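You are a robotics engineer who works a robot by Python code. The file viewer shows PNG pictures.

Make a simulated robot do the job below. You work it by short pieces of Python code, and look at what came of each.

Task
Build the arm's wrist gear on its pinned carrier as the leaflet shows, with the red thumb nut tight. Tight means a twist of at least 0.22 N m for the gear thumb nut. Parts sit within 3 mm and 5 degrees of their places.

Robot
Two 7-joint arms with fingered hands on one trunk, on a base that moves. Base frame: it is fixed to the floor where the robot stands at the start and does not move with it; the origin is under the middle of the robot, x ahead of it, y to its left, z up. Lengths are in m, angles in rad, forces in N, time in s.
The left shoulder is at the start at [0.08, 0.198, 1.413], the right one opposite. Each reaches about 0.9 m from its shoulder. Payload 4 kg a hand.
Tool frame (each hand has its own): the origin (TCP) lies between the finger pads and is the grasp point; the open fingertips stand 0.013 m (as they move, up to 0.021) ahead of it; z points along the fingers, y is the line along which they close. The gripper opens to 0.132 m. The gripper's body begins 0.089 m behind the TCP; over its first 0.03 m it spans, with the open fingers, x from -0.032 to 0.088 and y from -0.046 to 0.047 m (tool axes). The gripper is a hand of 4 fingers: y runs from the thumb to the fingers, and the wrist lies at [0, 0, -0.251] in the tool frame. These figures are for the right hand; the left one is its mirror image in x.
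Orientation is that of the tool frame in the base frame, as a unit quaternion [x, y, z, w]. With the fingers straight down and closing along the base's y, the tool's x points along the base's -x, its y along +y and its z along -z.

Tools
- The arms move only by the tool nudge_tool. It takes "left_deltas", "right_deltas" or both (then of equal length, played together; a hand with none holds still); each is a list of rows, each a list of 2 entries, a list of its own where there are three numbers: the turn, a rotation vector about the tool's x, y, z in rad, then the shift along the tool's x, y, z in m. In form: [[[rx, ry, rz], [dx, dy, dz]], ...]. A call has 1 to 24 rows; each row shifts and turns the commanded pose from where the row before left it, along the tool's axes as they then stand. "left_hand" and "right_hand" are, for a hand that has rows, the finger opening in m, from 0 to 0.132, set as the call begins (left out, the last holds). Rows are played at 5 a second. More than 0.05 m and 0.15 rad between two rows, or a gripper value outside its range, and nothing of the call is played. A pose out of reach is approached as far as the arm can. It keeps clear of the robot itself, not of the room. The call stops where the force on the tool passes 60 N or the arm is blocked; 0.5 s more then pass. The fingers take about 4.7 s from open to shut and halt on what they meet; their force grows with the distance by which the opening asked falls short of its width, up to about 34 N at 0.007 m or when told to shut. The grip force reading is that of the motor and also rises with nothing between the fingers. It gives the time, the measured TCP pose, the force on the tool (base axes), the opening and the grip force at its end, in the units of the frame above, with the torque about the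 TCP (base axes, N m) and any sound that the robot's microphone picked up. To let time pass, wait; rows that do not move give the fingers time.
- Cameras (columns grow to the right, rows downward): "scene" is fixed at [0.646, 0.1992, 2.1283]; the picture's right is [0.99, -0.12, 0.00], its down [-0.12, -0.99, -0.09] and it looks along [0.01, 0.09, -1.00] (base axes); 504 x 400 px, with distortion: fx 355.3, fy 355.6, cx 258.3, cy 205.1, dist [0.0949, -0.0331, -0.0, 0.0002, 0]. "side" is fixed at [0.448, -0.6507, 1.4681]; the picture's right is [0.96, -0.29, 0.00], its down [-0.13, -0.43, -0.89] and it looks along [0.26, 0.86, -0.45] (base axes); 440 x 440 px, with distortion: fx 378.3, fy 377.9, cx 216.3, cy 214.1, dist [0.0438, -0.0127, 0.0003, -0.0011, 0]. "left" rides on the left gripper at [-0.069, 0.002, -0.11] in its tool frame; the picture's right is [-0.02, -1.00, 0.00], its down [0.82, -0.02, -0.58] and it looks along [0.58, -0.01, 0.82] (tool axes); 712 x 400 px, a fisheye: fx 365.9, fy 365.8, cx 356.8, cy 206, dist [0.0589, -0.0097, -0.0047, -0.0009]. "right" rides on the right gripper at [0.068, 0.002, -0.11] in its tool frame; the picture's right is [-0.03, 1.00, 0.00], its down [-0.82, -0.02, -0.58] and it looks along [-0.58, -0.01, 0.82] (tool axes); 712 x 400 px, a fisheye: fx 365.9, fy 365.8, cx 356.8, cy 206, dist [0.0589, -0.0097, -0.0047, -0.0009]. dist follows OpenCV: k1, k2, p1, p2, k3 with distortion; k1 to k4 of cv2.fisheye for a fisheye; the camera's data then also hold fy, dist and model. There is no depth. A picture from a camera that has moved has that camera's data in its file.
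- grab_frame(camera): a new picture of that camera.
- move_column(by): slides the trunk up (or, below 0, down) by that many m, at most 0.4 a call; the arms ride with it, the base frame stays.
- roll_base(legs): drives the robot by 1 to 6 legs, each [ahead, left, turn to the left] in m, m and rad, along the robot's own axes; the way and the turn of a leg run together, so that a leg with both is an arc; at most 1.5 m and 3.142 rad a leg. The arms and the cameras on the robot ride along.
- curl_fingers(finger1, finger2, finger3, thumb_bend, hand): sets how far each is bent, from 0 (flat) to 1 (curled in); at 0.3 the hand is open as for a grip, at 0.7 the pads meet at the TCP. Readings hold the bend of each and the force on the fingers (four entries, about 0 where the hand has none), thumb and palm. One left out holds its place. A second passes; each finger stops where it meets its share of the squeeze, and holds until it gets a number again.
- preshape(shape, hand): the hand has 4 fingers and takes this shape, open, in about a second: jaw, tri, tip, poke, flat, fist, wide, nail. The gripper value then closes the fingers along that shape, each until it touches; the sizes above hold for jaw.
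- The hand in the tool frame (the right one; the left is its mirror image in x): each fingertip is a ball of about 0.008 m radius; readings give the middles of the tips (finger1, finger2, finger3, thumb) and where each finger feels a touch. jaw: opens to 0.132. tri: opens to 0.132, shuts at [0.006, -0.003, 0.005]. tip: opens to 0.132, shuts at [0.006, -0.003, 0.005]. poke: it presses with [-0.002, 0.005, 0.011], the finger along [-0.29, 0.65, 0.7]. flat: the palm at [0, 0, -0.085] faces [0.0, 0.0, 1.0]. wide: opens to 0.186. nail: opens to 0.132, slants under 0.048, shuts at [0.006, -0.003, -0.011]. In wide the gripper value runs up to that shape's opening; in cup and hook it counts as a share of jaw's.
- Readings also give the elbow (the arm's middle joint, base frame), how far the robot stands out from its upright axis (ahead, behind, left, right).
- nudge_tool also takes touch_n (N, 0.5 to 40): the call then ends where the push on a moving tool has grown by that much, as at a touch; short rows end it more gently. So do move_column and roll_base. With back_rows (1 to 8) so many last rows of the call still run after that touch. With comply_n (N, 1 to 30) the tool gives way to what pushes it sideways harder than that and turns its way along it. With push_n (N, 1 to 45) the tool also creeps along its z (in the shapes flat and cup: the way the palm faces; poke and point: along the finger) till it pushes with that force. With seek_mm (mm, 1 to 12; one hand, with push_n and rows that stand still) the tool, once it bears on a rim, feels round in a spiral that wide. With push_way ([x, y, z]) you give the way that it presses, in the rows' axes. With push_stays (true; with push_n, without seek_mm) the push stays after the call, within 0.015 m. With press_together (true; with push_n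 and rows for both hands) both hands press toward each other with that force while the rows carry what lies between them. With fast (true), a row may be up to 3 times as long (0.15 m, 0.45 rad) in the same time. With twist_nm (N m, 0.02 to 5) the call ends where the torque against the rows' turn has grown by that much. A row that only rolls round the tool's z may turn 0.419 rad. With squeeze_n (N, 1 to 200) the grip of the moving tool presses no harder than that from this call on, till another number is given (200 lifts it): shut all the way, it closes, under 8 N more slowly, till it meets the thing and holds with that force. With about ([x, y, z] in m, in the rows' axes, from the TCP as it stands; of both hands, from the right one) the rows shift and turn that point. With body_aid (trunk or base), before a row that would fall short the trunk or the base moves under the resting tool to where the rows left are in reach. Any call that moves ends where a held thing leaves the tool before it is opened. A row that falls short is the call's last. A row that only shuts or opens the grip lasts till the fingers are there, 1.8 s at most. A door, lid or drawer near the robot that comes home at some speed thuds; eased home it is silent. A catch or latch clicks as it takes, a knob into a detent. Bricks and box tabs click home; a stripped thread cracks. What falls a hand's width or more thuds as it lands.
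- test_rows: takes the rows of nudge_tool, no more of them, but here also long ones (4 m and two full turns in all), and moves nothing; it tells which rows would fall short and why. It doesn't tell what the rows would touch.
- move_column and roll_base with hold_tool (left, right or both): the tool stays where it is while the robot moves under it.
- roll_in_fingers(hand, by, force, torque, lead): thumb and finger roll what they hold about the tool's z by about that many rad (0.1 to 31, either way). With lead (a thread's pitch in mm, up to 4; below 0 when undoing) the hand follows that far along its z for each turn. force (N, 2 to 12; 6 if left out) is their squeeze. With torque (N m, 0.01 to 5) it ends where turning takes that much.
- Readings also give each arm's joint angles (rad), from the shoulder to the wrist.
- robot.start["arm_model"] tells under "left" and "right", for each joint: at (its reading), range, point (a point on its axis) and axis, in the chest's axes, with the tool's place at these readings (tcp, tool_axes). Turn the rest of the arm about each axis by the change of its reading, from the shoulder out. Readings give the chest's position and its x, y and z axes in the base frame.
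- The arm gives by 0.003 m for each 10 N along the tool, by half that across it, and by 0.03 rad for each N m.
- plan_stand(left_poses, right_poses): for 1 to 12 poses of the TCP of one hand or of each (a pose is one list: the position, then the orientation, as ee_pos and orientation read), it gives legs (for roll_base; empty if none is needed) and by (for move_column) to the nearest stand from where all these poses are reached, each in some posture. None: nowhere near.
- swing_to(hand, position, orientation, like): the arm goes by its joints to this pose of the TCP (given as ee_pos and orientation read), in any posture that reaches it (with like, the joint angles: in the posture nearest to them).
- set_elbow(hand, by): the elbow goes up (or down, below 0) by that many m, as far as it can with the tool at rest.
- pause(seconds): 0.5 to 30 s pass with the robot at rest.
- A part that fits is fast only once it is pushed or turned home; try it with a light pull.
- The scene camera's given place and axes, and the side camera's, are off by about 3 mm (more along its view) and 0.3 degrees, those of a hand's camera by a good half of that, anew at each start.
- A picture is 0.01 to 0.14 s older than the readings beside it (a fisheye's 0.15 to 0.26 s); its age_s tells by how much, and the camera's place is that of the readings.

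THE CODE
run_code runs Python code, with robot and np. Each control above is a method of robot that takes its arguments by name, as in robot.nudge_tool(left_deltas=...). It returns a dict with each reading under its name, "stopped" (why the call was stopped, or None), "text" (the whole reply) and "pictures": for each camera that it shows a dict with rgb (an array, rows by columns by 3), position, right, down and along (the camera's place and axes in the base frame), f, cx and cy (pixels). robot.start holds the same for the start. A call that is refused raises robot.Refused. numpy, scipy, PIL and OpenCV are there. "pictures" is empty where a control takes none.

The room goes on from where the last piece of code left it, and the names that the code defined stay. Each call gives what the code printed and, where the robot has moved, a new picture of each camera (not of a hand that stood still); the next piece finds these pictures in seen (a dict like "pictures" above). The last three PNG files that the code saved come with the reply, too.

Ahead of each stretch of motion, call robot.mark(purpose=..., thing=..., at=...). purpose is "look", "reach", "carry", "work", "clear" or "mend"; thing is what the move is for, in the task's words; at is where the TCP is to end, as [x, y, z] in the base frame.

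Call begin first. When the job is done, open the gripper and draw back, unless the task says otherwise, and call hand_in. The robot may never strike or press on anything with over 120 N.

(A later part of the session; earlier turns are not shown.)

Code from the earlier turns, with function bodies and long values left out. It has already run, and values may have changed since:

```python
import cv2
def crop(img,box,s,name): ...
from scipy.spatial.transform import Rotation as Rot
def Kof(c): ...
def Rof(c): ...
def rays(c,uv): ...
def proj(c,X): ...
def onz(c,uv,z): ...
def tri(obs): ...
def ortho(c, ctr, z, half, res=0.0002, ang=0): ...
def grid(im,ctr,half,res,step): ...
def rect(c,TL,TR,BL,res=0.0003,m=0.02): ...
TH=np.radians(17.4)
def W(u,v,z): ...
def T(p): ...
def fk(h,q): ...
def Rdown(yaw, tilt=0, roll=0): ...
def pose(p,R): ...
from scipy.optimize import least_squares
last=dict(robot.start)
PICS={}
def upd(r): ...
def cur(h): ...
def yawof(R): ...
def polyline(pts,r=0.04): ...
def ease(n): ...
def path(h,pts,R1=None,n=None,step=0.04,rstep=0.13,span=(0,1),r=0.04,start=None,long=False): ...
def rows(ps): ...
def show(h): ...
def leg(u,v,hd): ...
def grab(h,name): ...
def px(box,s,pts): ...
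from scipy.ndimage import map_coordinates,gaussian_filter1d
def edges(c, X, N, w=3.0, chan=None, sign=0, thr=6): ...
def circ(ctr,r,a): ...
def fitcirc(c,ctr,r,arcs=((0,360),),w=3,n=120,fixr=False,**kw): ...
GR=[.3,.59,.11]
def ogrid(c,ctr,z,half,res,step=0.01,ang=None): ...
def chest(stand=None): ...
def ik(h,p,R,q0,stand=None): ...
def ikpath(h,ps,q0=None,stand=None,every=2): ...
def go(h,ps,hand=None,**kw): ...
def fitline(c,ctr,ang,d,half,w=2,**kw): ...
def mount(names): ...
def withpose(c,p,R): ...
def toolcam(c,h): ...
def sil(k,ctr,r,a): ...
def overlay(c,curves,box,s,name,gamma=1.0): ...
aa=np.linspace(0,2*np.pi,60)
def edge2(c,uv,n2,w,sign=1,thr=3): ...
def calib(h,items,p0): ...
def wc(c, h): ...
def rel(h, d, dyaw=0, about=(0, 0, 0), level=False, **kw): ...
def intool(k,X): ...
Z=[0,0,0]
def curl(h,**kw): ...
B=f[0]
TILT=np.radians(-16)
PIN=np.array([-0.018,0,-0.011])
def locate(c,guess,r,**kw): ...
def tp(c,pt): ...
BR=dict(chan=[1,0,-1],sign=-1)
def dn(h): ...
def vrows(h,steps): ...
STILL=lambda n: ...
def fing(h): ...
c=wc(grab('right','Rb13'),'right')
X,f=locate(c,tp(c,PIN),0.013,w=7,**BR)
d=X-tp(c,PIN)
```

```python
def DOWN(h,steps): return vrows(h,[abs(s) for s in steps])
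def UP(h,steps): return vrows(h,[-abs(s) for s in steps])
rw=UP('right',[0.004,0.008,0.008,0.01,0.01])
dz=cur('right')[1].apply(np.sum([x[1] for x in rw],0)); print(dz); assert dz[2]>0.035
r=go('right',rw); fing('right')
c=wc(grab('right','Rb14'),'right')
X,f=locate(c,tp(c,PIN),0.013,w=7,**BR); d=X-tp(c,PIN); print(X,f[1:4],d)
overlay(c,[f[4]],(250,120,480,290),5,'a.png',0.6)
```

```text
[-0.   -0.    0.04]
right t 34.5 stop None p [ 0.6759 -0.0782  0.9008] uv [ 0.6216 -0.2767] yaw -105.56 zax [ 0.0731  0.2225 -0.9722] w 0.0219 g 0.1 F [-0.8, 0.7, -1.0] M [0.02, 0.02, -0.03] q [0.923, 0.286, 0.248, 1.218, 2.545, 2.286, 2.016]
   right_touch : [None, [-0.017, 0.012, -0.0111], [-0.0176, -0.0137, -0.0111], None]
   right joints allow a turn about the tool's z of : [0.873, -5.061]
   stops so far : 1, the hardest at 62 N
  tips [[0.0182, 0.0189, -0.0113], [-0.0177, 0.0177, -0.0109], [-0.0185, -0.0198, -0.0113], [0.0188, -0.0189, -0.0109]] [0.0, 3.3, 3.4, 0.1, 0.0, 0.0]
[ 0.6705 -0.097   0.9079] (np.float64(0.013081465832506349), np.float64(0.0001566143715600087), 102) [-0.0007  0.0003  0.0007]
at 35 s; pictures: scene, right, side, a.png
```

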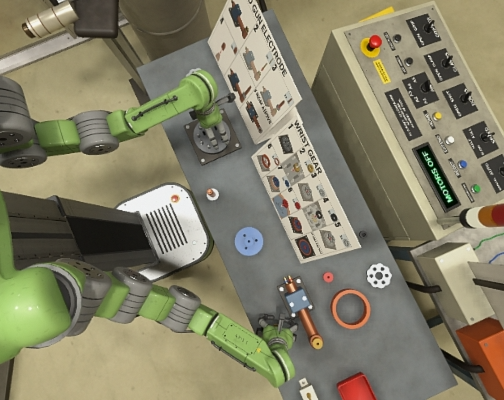

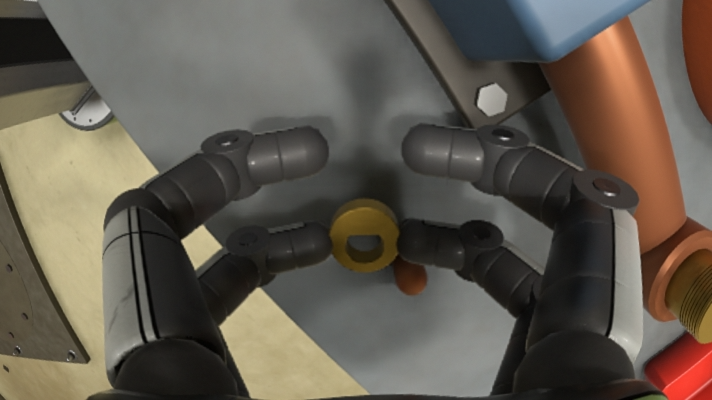

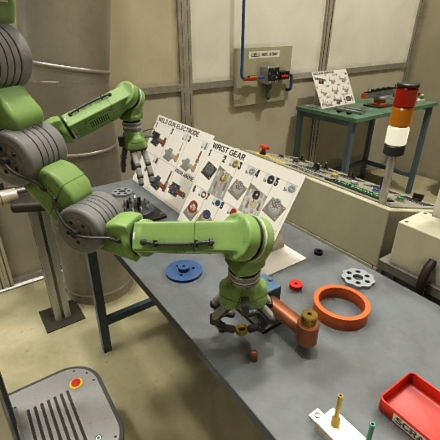

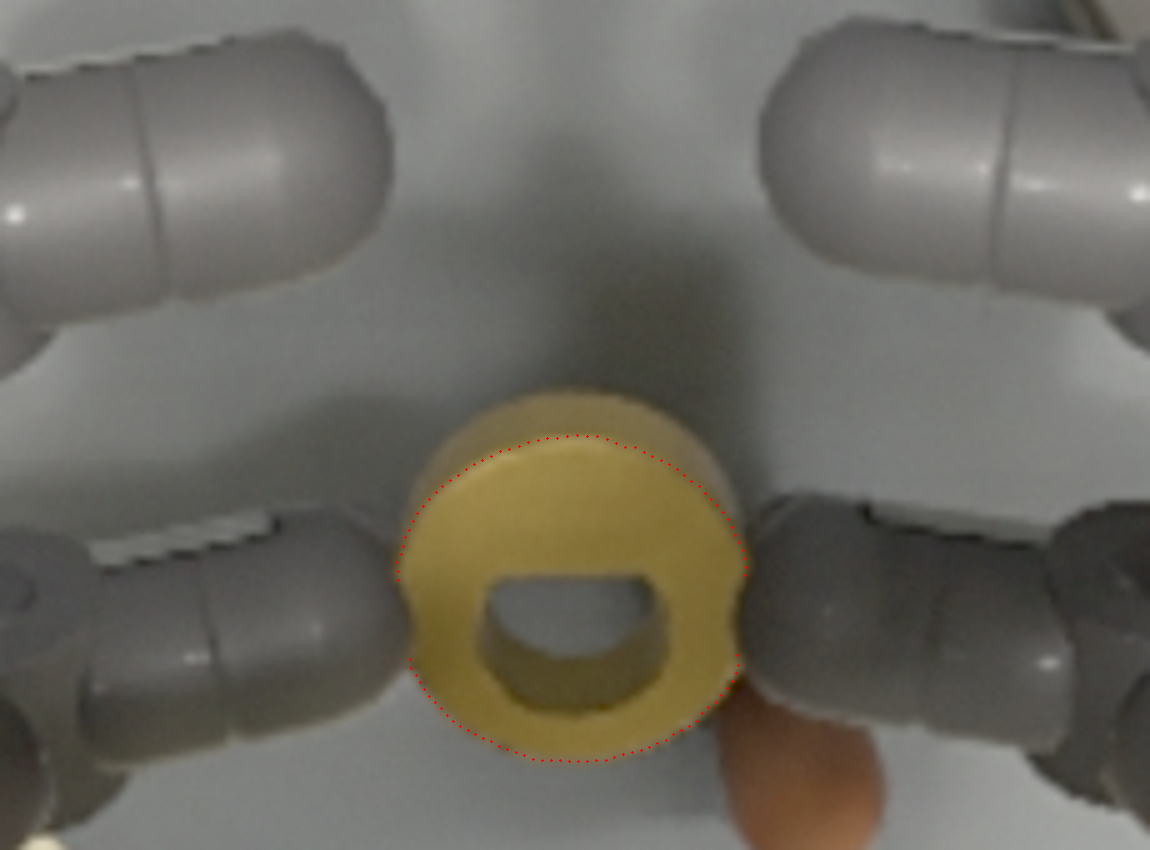

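```python
CY=TH-np.pi/2+np.radians(0.8)   # carrier +X heading
CC=np.array([0.527,0.586,0.886])
Rp=Rdown(CY+np.pi,TILT)
tgt=np.array([CC[0],CC[1],0.975])+0.002*np.array([np.cos(CY),np.sin(CY),0])-Rp.apply(PIN)
p,R=cur('right')
pr=path('right',[p+[-0.02,0,0.125],W(0.66,0.2,1.03),[tgt[0],tgt[1],1.02],tgt],Rp,n=24,span=(0.07,0.93),long=True,r=0.06)
RL=Rdown(TH+np.radians(7.3-19)); PINL=np.array([0.018,0,0.007])
D1c=np.array([0.494,0.806,0.869])
tl=D1c-RL.apply(PINL)+W(0,0.03,0.075)
pl=path('left',[[tl[0],tl[1]-0.02,1.014],tl],RL,n=12,r=0.06); pl+= [pl[-1]]*12
rr=rows(pr); print(np.array([[np.linalg.norm(a),np.linalg.norm(b)] for a,b in rr]).T)
print(np.array([np.r_[T(a),np.degrees(yawof(b))] for a,b in pr])[::3])
q,w,pts=ikpath('right',pr,every=1); print(q,w,T(pts))
t=robot.test_rows(left_deltas=rows(pl),right_deltas=rr)['text']; print(t)
```

```text
[[0.     0.     0.0956 0.1968 0.1968 0.1968 0.1968 0.1968 0.1968 0.1968 0.1968 0.1968 0.1968 0.1968 0.1968 0.1968 0.1968 0.1968 0.1968 0.1968 0.1968 0.0956
  0.     0.    ]
 [0.0119 0.0253 0.0361 0.0356 0.0353 0.0361 0.0361 0.0361 0.0361 0.0361 0.0361 0.0361 0.0361 0.0361 0.0361 0.0361 0.0361 0.0361 0.0361 0.0361 0.0361 0.0353
  0.0248 0.0119]]
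[[   0.6216   -0.2767    0.9008 -105.5642]
 [   0.6106   -0.273     0.9732 -100.115 ]
 [   0.6118   -0.1944    1.0265  -66.4799]
 [   0.625    -0.0868    1.0274  -32.8301]
 [   0.6381    0.0208    1.0284    0.8887]
 [   0.6513    0.1284    1.0294   34.7168]
 [   0.6637    0.2361    1.0278   68.6624]
 [   0.6748    0.3437    1.0206  102.6875]
 [   0.6784    0.3793    0.9694  108.2   ]]
[-0.8089  0.4396  0.828   0.3068  2.1551  2.2169 -0.0101] 2.8142568476830858e-05 [[0.3007 0.0506 1.5133]
 [0.3006 0.0507 1.4133]
 [0.3497 0.1029 1.2614]
 [0.4674 0.227  1.2458]
 [0.5347 0.298  1.2102]
 [0.6775 0.4485 1.2111]
 [0.6778 0.4292 1.1438]]
every row is in reach
left fingertips at the last pose, as now bent (base frame): [[0.512, 0.912, 0.947], [0.476, 0.908, 0.947], [0.491, 0.761, 0.947], [0.527, 0.765, 0.947]]
right fingertips at the last pose, as now bent (base frame): [[0.519, 0.546, 0.985], [0.509, 0.579, 0.975], [0.545, 0.591, 0.975], [0.555, 0.558, 0.985]]
at 35 s; pictures: scene, side
```

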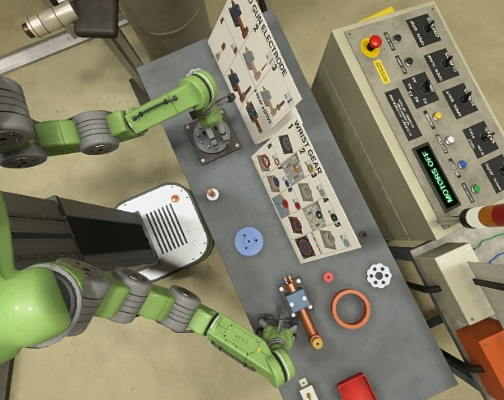

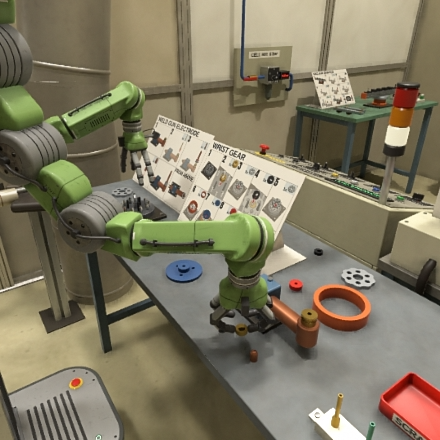

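```python
robot.mark(purpose='carry',thing='brass cam',at=[float(tgt[0]),float(tgt[1]),0.90])
r=upd(robot.nudge_tool(left_deltas=rows(pl),right_deltas=rr,left_hand=0.10,fast=True)); show('right');fing('right');show('left');fing('left')
r=upd(robot.pause(seconds=0.5))
c=wc(grab('right','Rc0'),'right'); cl=wc(grab('left','Ld0'),'left')
crop(c['rgb'],(200,0,540,300),4,'a.png')
```

```text
right t 40.4 stop None p [0.5316 0.5641 0.9692] uv [0.676  0.3793] yaw 108.31 zax [ 0.0871 -0.2584 -0.9621] w 0.0216 g 0.1 F [-1.1, -0.1, -0.1] M [-0.04, 0.01, 0.01] q [-0.812, 0.401, 0.873, 0.314, 2.149, 2.227, -0.016]
  tips [[0.0182, 0.0189, -0.0113], [-0.0181, 0.0197, -0.0117], [-0.0181, -0.0193, -0.0105], [0.0188, -0.0189, -0.0109]] [0.0, 3.9, 3.9, 0.0, 0.0, 0.0]
left t 40.4 stop None p [0.5022 0.8362 0.9533] uv [0.7293 0.6478] yaw 5.96 zax [ 0.004   0.0002 -1.    ] w 0.0963 g 0.0 F [-0.4, -0.2, -0.2] M [-0.01, 0.01, -0.05] q [0.435, 0.051, 0.873, 0.871, 0.806, -2.241, 1.735]
  tips [[-0.0175, 0.057, 0.005], [0.0184, 0.0573, 0.0049], [0.0185, -0.0575, 0.0042], [-0.0176, -0.0578, 0.0043]] [0.0, 0.0, 0.1, 0.0, 0.0, 0.1]
at 41 s; pictures: scene, right, left, side, a.png
```

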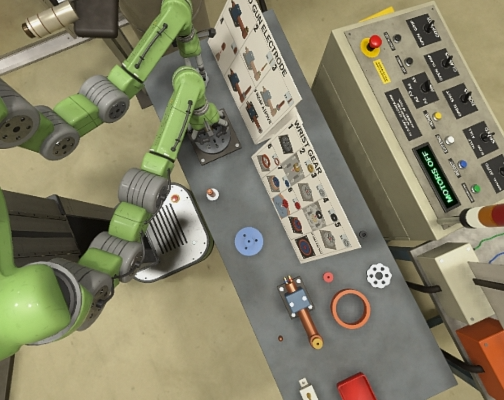

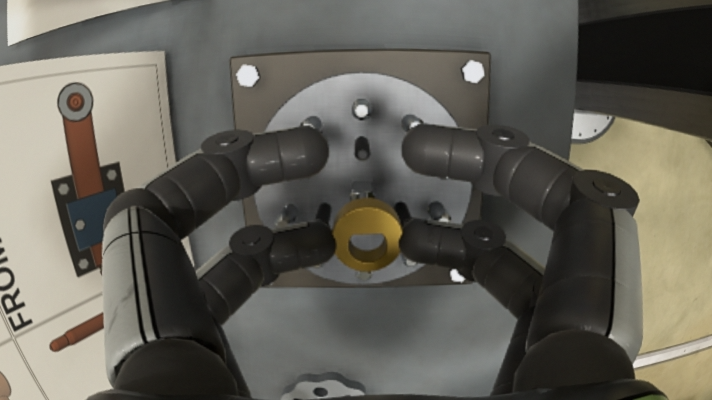

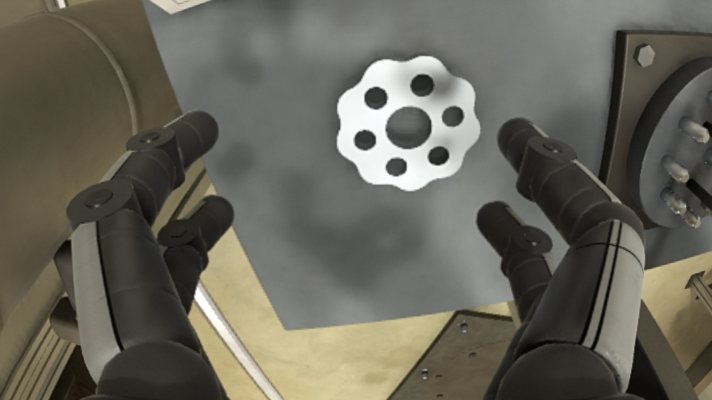

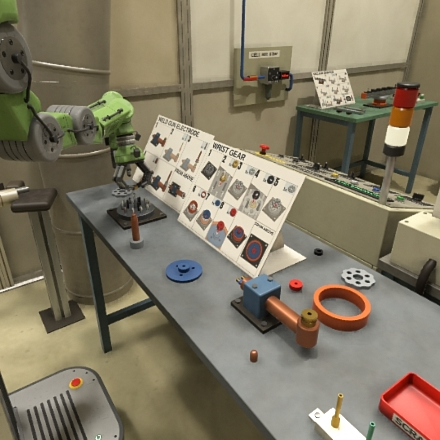

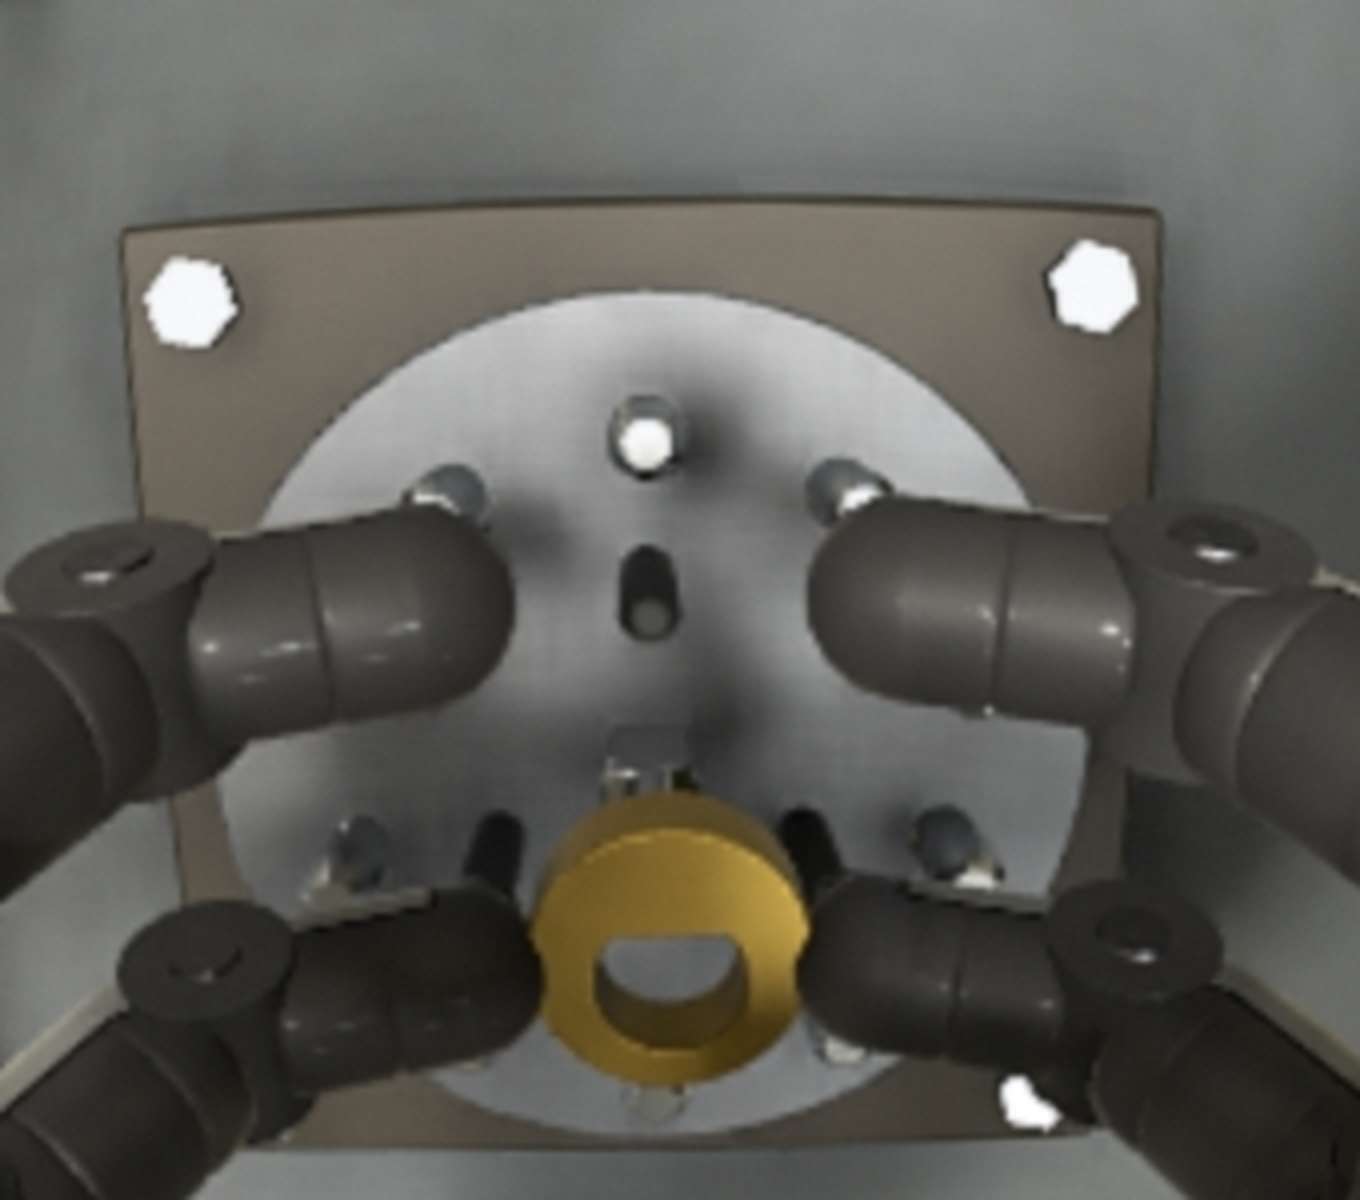

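```python
from scipy.ndimage import spline_filter
def edgeP(c,uv,n2,w,chan=None,sign=0,thr=3):
    s=np.arange(-w-1.5,w+1.51,0.125); Q=uv[:,None,:]+s[None,:,None]*n2[:,None,:]
    ca=c.setdefault('cache',{}); key=tuple(chan) if chan is not None else tuple(GR)
    if key not in ca: ca[key]=spline_filter(c['rgb'].astype(float)@np.array(key,float),3)
    g=gaussian_filter1d(map_coordinates(ca[key],[Q[...,1],Q[...,0]],order=3,mode='nearest',prefilter=False),4,axis=1,order=1)*8
    g=(abs(g) if sign==0 else g*sign)[:,12:-12]; s=s[12:-12]; k=g.argmax(1); ok=(k>0)&(k<len(s)-1); k=np.clip(k,1,len(s)-2); i=np.arange(len(k))
    a,b,d=g[i,k-1],g[i,k],g[i,k+1]; off=s[k]+0.125*np.clip(0.5*(a-d)/np.minimum(a-2*b+d,-1e-9),-1,1)
    H,Wd=c['rgb'].shape[:2]; ok&=(b>thr)&(uv[:,0]>2)&(uv[:,0]<Wd-3)&(uv[:,1]>2)&(uv[:,1]<H-3)
    return uv+off[:,None]*n2,ok
def arc(ctr,r,arcs,st=4,**o):
    a=np.radians(np.concatenate([np.arange(s,e,st) for s,e in arcs]).astype(float)); X,N=circ(ctr,r,a); return (X,N,o)
def seg(a,b,N,n=20,**o):
    return (np.linspace(np.array(a,float),np.array(b,float),n),np.tile(np.array(N,float),(n,1)),o)
def fit6(c,model,p,R,par=(),ws=(5,3,1.5,1.5),tiltw=0.0,R0=None,fixz=False,parw=0):
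    # model(par)->curves in object frame ; tiltw: px per rad prior on tilt
    par=np.array(par,float); par0=par.copy(); p=np.array(p,float); z0=(R0 if R0 is not None else R).apply([0,0,1.]); pz=p[2]
    for w in ws:
        obs=[]
        for X,N,o in model(par):
            Xw=p+R.apply(X);Nw=R.apply(N);uv=proj(c,Xw);t2=proj(c,Xw+R.apply(np.cross([0,0,1.],N))*1e-4)-uv;t2/=np.linalg.norm(t2,axis=1,keepdims=True)
            n2=np.c_[-t2[:,1],t2[:,0]];n2*=np.sign(((proj(c,Xw+Nw*1e-4)-uv)*n2).sum(1))[:,None]
            e,ok=edgeP(c,uv,n2,w,**o)
            if 'mask' in c: ok&=c['mask'][np.clip(e[:,1].round().astype(int),0,399),np.clip(e[:,0].round().astype(int),0,711)]==0
            obs.append((e,n2,ok))
        def f(x,sep=False):
            Rr=Rot.from_rotvec(x[3:6])*R; o=[((proj(c,p+x[:3]+Rr.apply(X))-e)*n2).sum(1)[ok] for (X,_,_),(e,n2,ok) in zip(model(par+x[6:]),obs)]
            if sep: return o
            e=np.concatenate(o); sc=0.25*w
            e=np.sign(e)*sc*np.sqrt(np.log1p((e/sc)**2))
            return np.r_[e,tiltw*(Rr.apply([0,0,1.])-z0),1e5*fixz*(p[2]+x[2]-pz),parw*(par+x[6:]-par0)]
        s=least_squares(f,np.zeros(6+len(par)),x_scale=np.r_[[1e-3]*3,[2e-2]*3,[1e-3]*len(par)],diff_step=None); res=f(s.x,True)
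        p=p+s.x[:3];R=Rot.from_rotvec(s.x[3:6])*R;par=par+s.x[6:]
    return dict(p=p,R=R,par=par,res=[(len(o),round(float(np.median(o)),2),round(float(np.median(abs(o))),2)) if len(o) else 0 for o in res],e=np.vstack([e[ok] for e,_,ok in obs]),m=np.vstack([proj(c,p+R.apply(X)) for X,_,_ in model(par)]))
def rep(n,F):
    M=F['R'].as_matrix(); print(n,F['p'],'yaw %.2f'%np.degrees(np.arctan2(M[1,0],M[0,0])),'tilt(deg)',np.degrees(M[:2,2]),'par',F['par']*1e3,F['res'])
Rz=lambda a:Rot.from_euler('z',a)
RB=[1,0,-1]
def brassM(q):
    rh,e,fl,t=q
    return [arc([e,0,0],0.0129,((-70,70),(110,250)),chan=RB,sign=-1),arc([0,0,0],rh,((60,300),),8,chan=[1,0,0],sign=1),seg([fl,-.0035,0],[fl,.0035,0],[1,0,0],chan=RB,sign=1),
            arc([e,0,-t],0.0129,((-45,45),),chan=RB,sign=-1),arc([0,0,-t],rh,((135,225),),6,chan=RB,sign=1)]
k=wc(PICS['Rb11'],'right'); F=fit6(k,brassM,[0.6629,-0.093,0.870],Rz(np.radians(75)),[.0067,.002,.0047,.0097],tiltw=3000); rep('table',F)
k=wc(PICS['Rb5'],'right'); F2=fit6(k,brassM,[0.6537,-0.0915,0.870],Rz(np.radians(76)),[.0067,.002,.0047,.0097],tiltw=3000); rep('table',F2)
BP=(F['par']+F2['par'])/2
F=fit6(k,lambda q:brassM(BP),F2['p'],F2['R']); rep('table free',F)
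c=wc(PICS['Rc0'],'right')
Fb=fit6(c,lambda q:brassM(BP),tp(c,PIN)-Rz(CY).apply([.002,0,0]),Rz(CY)); rep('held',Fb)
def carM(q):
    hp,zp=q; o=dict(chan=RB,sign=-1,thr=2)
    return [arc([0,0,0],0.065,((0,360),),2,sign=-1,thr=5),seg([hp,-.07,-zp],[hp,.07,-zp],[1,0,0],40,**o),seg([-hp,-.07,-zp],[-hp,.07,-zp],[-1,0,0],40,**o),seg([-.07,hp,-zp],[.07,hp,-zp],[0,1,0],40,**o),seg([-.07,-hp,-zp],[.07,-hp,-zp],[0,-1,0],40,**o)]
k=wc(PICS['L2'],'left'); F=fit6(k,carM,[0.527,0.589,0.890],Rz(CY),[.079,.018],ws=(8,4,2,1.5)); rep('carL',F)
overlay(k,[F['e'],F['m']],(220,0,490,210),5,'b.png',0.7)
def fmask(c,h,extra=()):
    k=toolcam(c,h); m=np.zeros((400,712),np.uint8)
    for t in c['tips']:
        s=np.sign(t[1]) ; 
        dip=t+([0,s*0.019,-0.0115] if t[2]<-0.005 else [0,s*0.009,-0.02]); pip=np.array([t[0],dip[1]+s*0.013,dip[2]-0.029]); b=np.array([t[0],s*0.03,-0.095])
        for a_,b_,r0,r1 in((t,dip,.0088,.0125),(dip,pip,.013,.013),(pip,b,.013,.013)):
            for f_ in np.linspace(0,1,10): cv2.fillPoly(m,[proj(k,sil(k,a_+(b_-a_)*f_,r0+(r1-r0)*f_,aa)).round().astype(np.int32)],1)
    for uv in extra: cv2.fillPoly(m,[cv2.convexHull(uv.round().astype(np.int32))],1)
    return dict(c,mask=cv2.dilate(m,np.ones((5,5),np.uint8)))
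cm=fmask(c,'right',[Fb['m']])
Fc=fit6(cm,carM,[0.527,0.586,0.887],Rz(CY),F['par'],ws=(8,4,2,1.5)); rep('carR',Fc)
Fc=fit6(cm,carM,Fc['p'],Rz(CY),F['par'],ws=(4,2,1.5),tiltw=500); rep('carR',Fc)
def relp(Fc,Fb):
    d=Fc['R'].inv().apply(Fb['p']-Fc['p']); e=np.degrees((Fc['R'].inv()*Fb['R']).as_euler('zyx')); print('rel mm',d*1e3,'yaw,pitch,roll',e); return d,e
relp(Fc,Fb)
overlay(c,[Fc['e'],Fb['e'],Fb['m']],(220,40,510,300),5,'a.png',0.7)
```

```text
table [ 0.6629 -0.0927  0.8697] yaw 75.68 tilt(deg) [ 0.0001 -0.0001] par [6.8462 2.0757 4.3921 9.4259] [(70, -0.0, 0.14), (30, -0.09, 0.39), (20, 0.01, 0.11), (23, 0.09, 0.14), (15, 0.16, 0.36)]
table [ 0.6538 -0.0912  0.8702] yaw 75.96 tilt(deg) [-0.0001 -0.0001] par [6.8339 1.9216 4.505  9.1798] [(70, 0.05, 0.13), (30, 0.02, 0.11), (20, -0.01, 0.03), (23, -0.07, 0.12), (15, -0.07, 0.17)]
table free [ 0.6537 -0.0914  0.87  ] yaw 76.09 tilt(deg) [-0.119   0.3268] par [] [(70, -0.01, 0.14), (30, 0.04, 0.13), (20, -0.23, 0.23), (23, 0.0, 0.12), (15, 0.0, 0.18)]
held [0.525  0.5858 0.9758] yaw -70.68 tilt(deg) [-0.4811  1.3804] par [] [(70, 0.14, 0.19), (25, -0.6, 0.6), (20, -0.3, 0.3), (23, -0.08, 0.15), (15, -0.15, 0.16)]
carL [0.5255 0.5885 0.8874] yaw -72.18 tilt(deg) [-0.0289 -0.2249] par [79.5934 19.2353] [(174, 0.02, 0.16), (40, 0.02, 0.18), (39, -0.02, 0.21), 0, (40, -0.1, 0.42)]
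carR [0.5253 0.589  0.8909] yaw -72.10 tilt(deg) [-0.2079  0.0351] par [79.738 19.709] [(88, -0.02, 0.14), (40, 0.0, 0.29), (31, -0.04, 0.42), (9, 0.05, 0.27), (11, 0.1, 0.36)]
carR [0.5253 0.589  0.8908] yaw -72.03 tilt(deg) [-0.0124  0.0057] par [79.804  19.8888] [(88, -0.03, 0.14), (40, 0.0, 0.3), (31, 0.08, 0.38), (9, -0.08, 0.17), (11, 0.05, 0.35)]
rel mm [ 3.0009 -1.2821 85.0461] yaw,pitch,roll [ 1.3467 -1.4523  0.0217]
at 41 s; pictures: b.png, a.png
```

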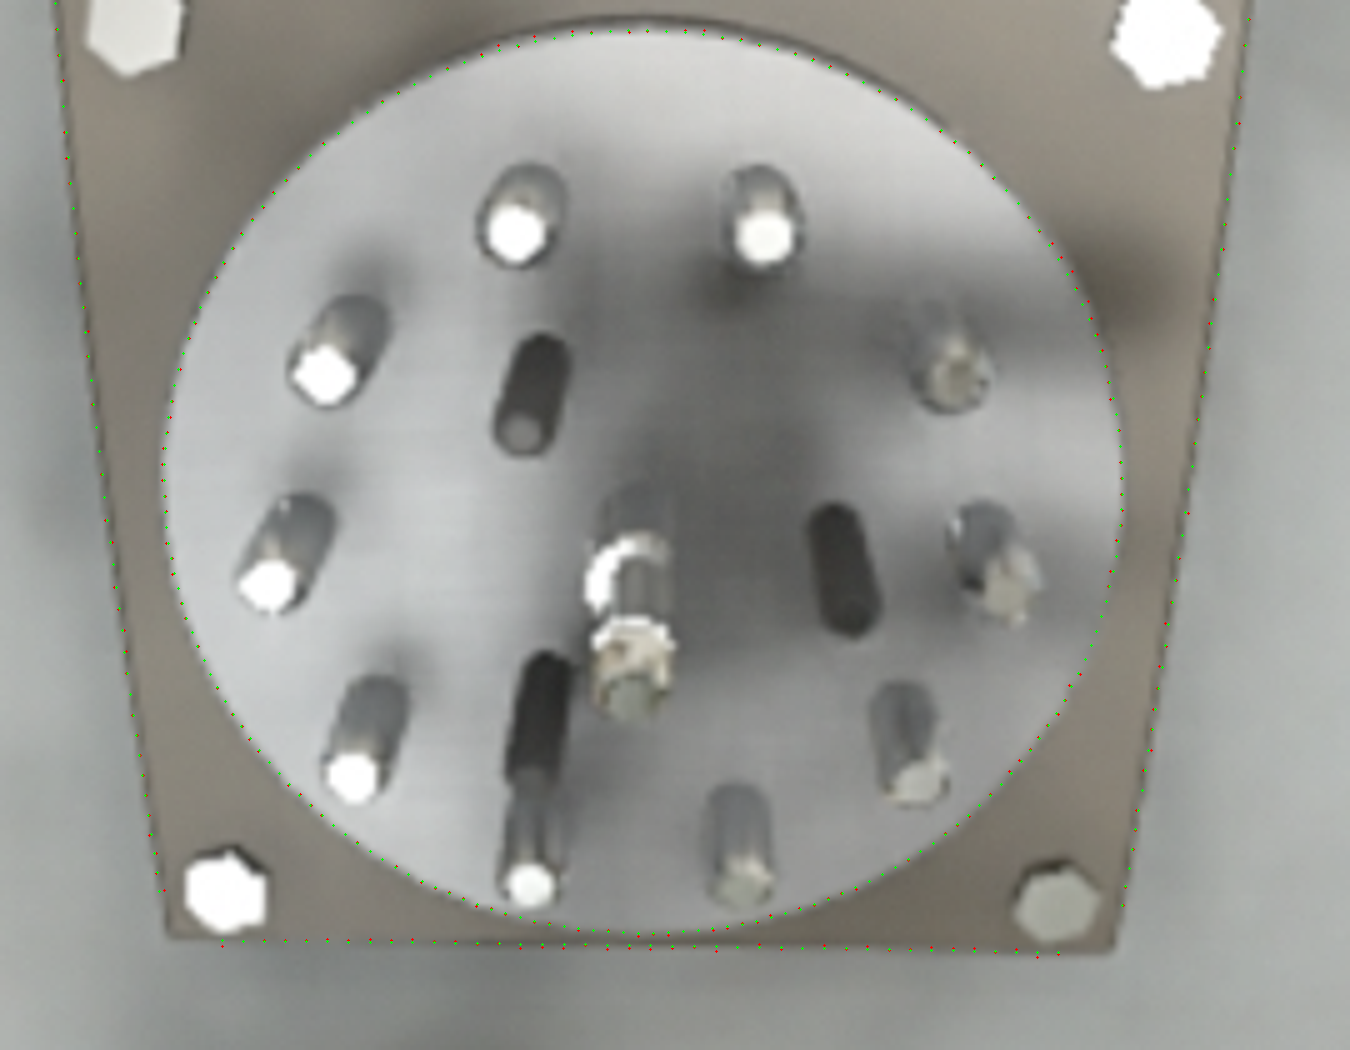

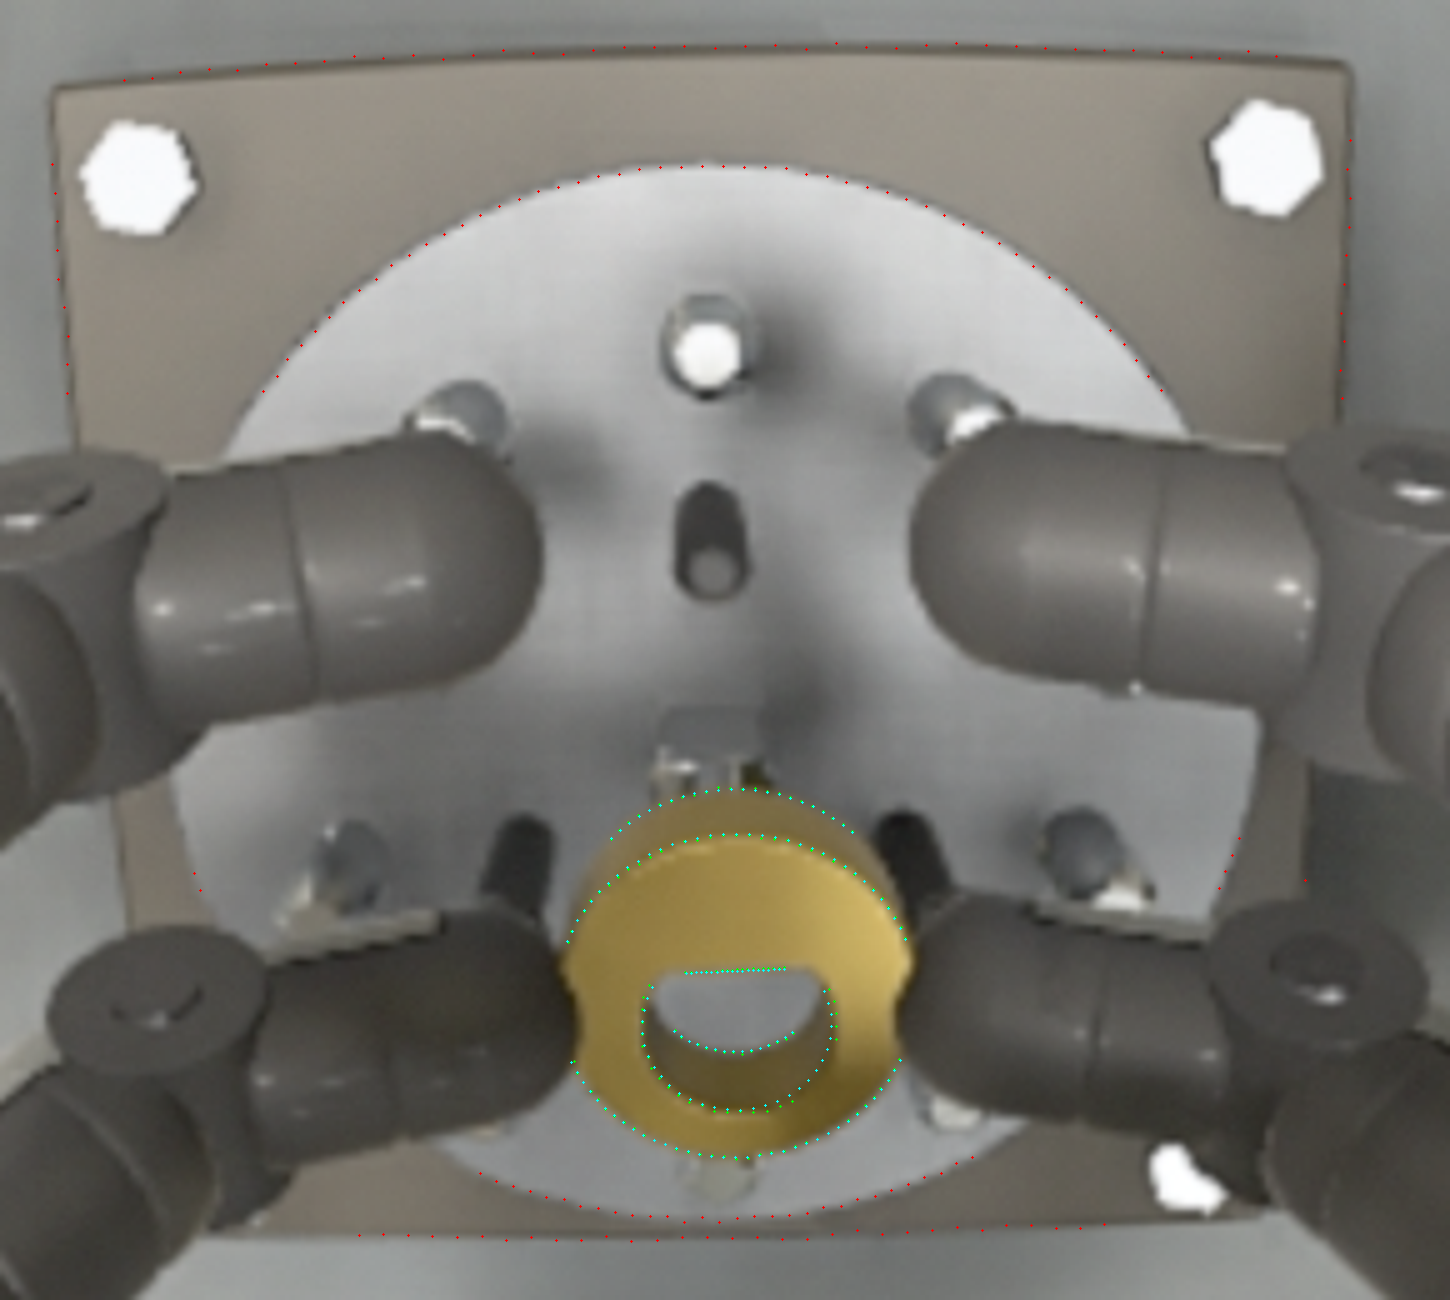

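```python
CP=np.array([0.0798,0.0198])
def servo(h,c,Fc,Fb,want,yaw=0,level=1.0,**kw):
    Rw=Fc['R']*Rz(yaw); rv=(Rw*Fb['R'].inv()).as_rotvec(); rv[:2]*=level; dR=Rot.from_rotvec(rv)
    pw=Fc['p']+Fc['R'].apply(want); pt,Rt=c['tcp']; d=pw+dR.apply(pt-Fb['p'])-pt
    p,R=cur(h); return path(h,[p+d],dR*R,**kw)
def seeB(name):
    global Fc,Fb,c
    c0=c; c=wc(grab('right',name),'right')
    dR=c['tcp'][1]*c0['tcp'][1].inv()
    Fb=fit6(c,lambda q:brassM(BP),c['tcp'][0]+dR.apply(Fb['p']-c0['tcp'][0]),dR*Fb['R']); rep('held',Fb)
    Fc=fit6(fmask(c,'right',[Fb['m']]),lambda q:carM(CP),Fc['p'],Fc['R'],ws=(6,3,2,1.5),tiltw=200,R0=Rz(0)); rep('car',Fc)
    sh=np.vstack([proj(c,Fc['p']+Fc['R'].apply(circ([0,0,z],r_,aa)[0])) for z,r_ in((0.055,0.003),(0.02,0.006))])
    overlay(c,[Fc['e'],Fb['e'],sh],(180,20,550,380),3.5,'a.png',0.7)
    return relp(Fc,Fb)
r=go('right',servo('right',c,Fc,Fb,[0.0005,0,0.069],step=0.008)+[],); fing('right')
upd(robot.pause(seconds=0.5))
d,e=seeB('Rc1')
```

```text
right t 42.0 stop None p [0.5333 0.5684 0.9528] uv [0.6789 0.3829] yaw 107.23 zax [ 0.0751 -0.2427 -0.9672] w 0.0218 g 0.0 F [-0.5, 0.1, -1.3] M [0.01, 0.01, -0.01] q [-0.806, 0.417, 0.801, 0.347, 2.201, 2.173, 0.037]
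   right_touch : [None, [-0.0162, 0.0132, -0.0106], [-0.0172, -0.0129, -0.0116], None]
   right joints allow a turn about the tool's z of : [3.142, -3.142]
   stops so far : 1, the hardest at 62 N
  tips [[0.0182, 0.0189, -0.0113], [-0.0181, 0.0197, -0.0117], [-0.0181, -0.0193, -0.0105], [0.0188, -0.0189, -0.0109]] [0.1, 3.6, 3.6, 0.0, 0.0, 0.0]
held [0.5265 0.5898 0.96  ] yaw -72.72 tilt(deg) [ 1.2723 -0.2273] par [] [(70, 0.09, 0.2), (26, -0.28, 0.34), (20, 0.07, 0.37), (23, -0.1, 0.2), (15, -0.1, 0.13)]
car [0.5259 0.5896 0.8906] yaw -72.03 tilt(deg) [-0.0731  0.1311] par [] [(90, 0.06, 0.14), (40, -0.09, 0.2), (30, -0.16, 0.39), (10, -0.07, 0.21), (11, -0.17, 0.26)]
rel mm [ 0.1832  0.6128 69.4238] yaw,pitch,roll [-0.6735  0.756  -1.1693]
at 43 s; pictures: scene, right, side, a.png
```

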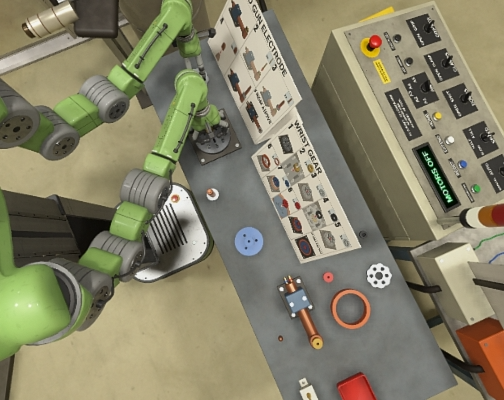

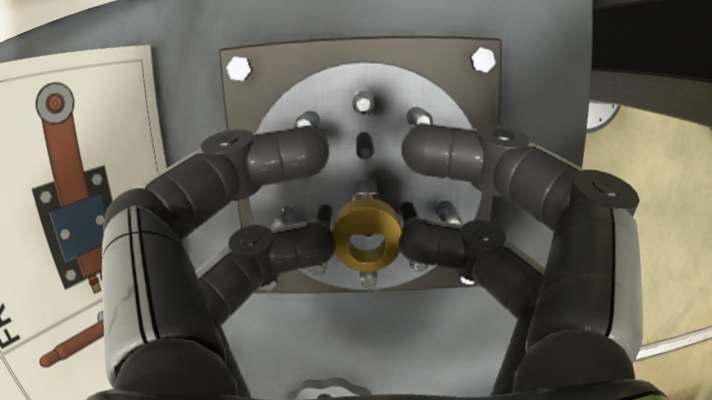

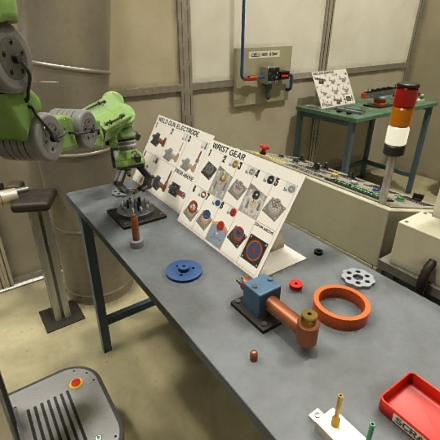

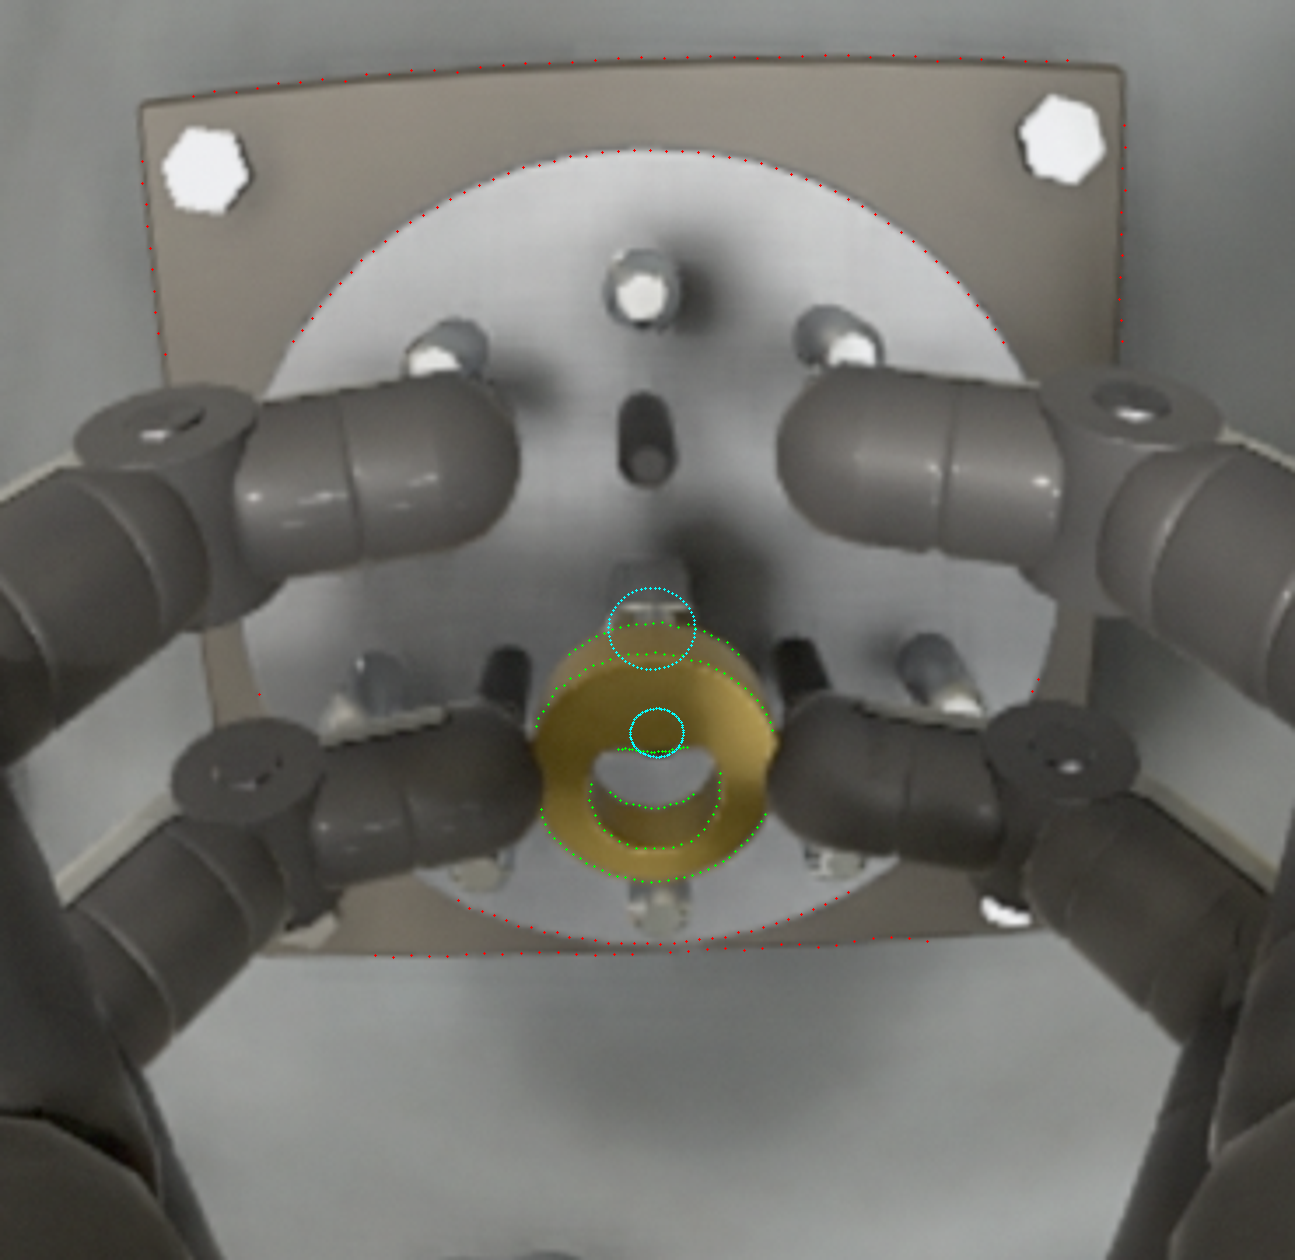

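```python
def crow(h,ds):
    # steps in carrier axes (mm), z up
    R=cur(h)[1]; return [[Z,list(map(float,R.inv().apply(Rz(CY).apply(np.array(d)*1e-3))))] for d in ds]
CY=np.radians(-72.05)
r=go('right',crow('right',[(0.8,-0.5,-1.5)]+[(0,0,-3)]*3+[(0,0,-4)]*5+[(-0.4,0,-2.5)]*2+[(0,0,0)]),touch_n=2.5); fing('right')
d,e=seeB('Rc2')
```

```text
right t 45.4 stop None p [0.5318 0.5676 0.9168] uv [0.6772 0.3826] yaw 107.29 zax [ 0.0764 -0.2409 -0.9675] w 0.022 g 0.1 F [-1.2, 0.7, -0.6] M [0.01, 0.0, 0.0] q [-0.806, 0.457, 0.661, 0.375, 2.269, 2.061, 0.115]
   right_touch : [None, [-0.0167, 0.0123, -0.0113], [-0.0172, -0.013, -0.0117], None]
   right joints allow a turn about the tool's z of : [2.967, -3.142]
   stops so far : 1, the hardest at 62 N
  tips [[0.0182, 0.0189, -0.0113], [-0.0176, 0.0186, -0.0119], [-0.0181, -0.0193, -0.0105], [0.0188, -0.0189, -0.0109]] [0.0, 3.6, 3.6, 0.0, 0.0, 0.0]
held [0.5258 0.5883 0.9239] yaw -73.33 tilt(deg) [1.5185 0.6736] par [] [(54, -0.02, 0.24), (18, 0.16, 0.44), (20, 0.38, 0.38), (23, -0.05, 0.16), (3, -0.82, 1.01)]
car [0.5252 0.5886 0.8898] yaw -71.99 tilt(deg) [-0.1071  0.1258] par [] [(90, 0.08, 0.15), (40, -0.06, 0.32), (28, -0.19, 0.41), (10, -0.23, 0.23), (9, -0.11, 0.21)]
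rel mm [ 0.5752  0.5519 34.0132] yaw,pitch,roll [-1.3457 -0.0183 -1.7156]
at 45 s; pictures: scene, right, side, a.png
```

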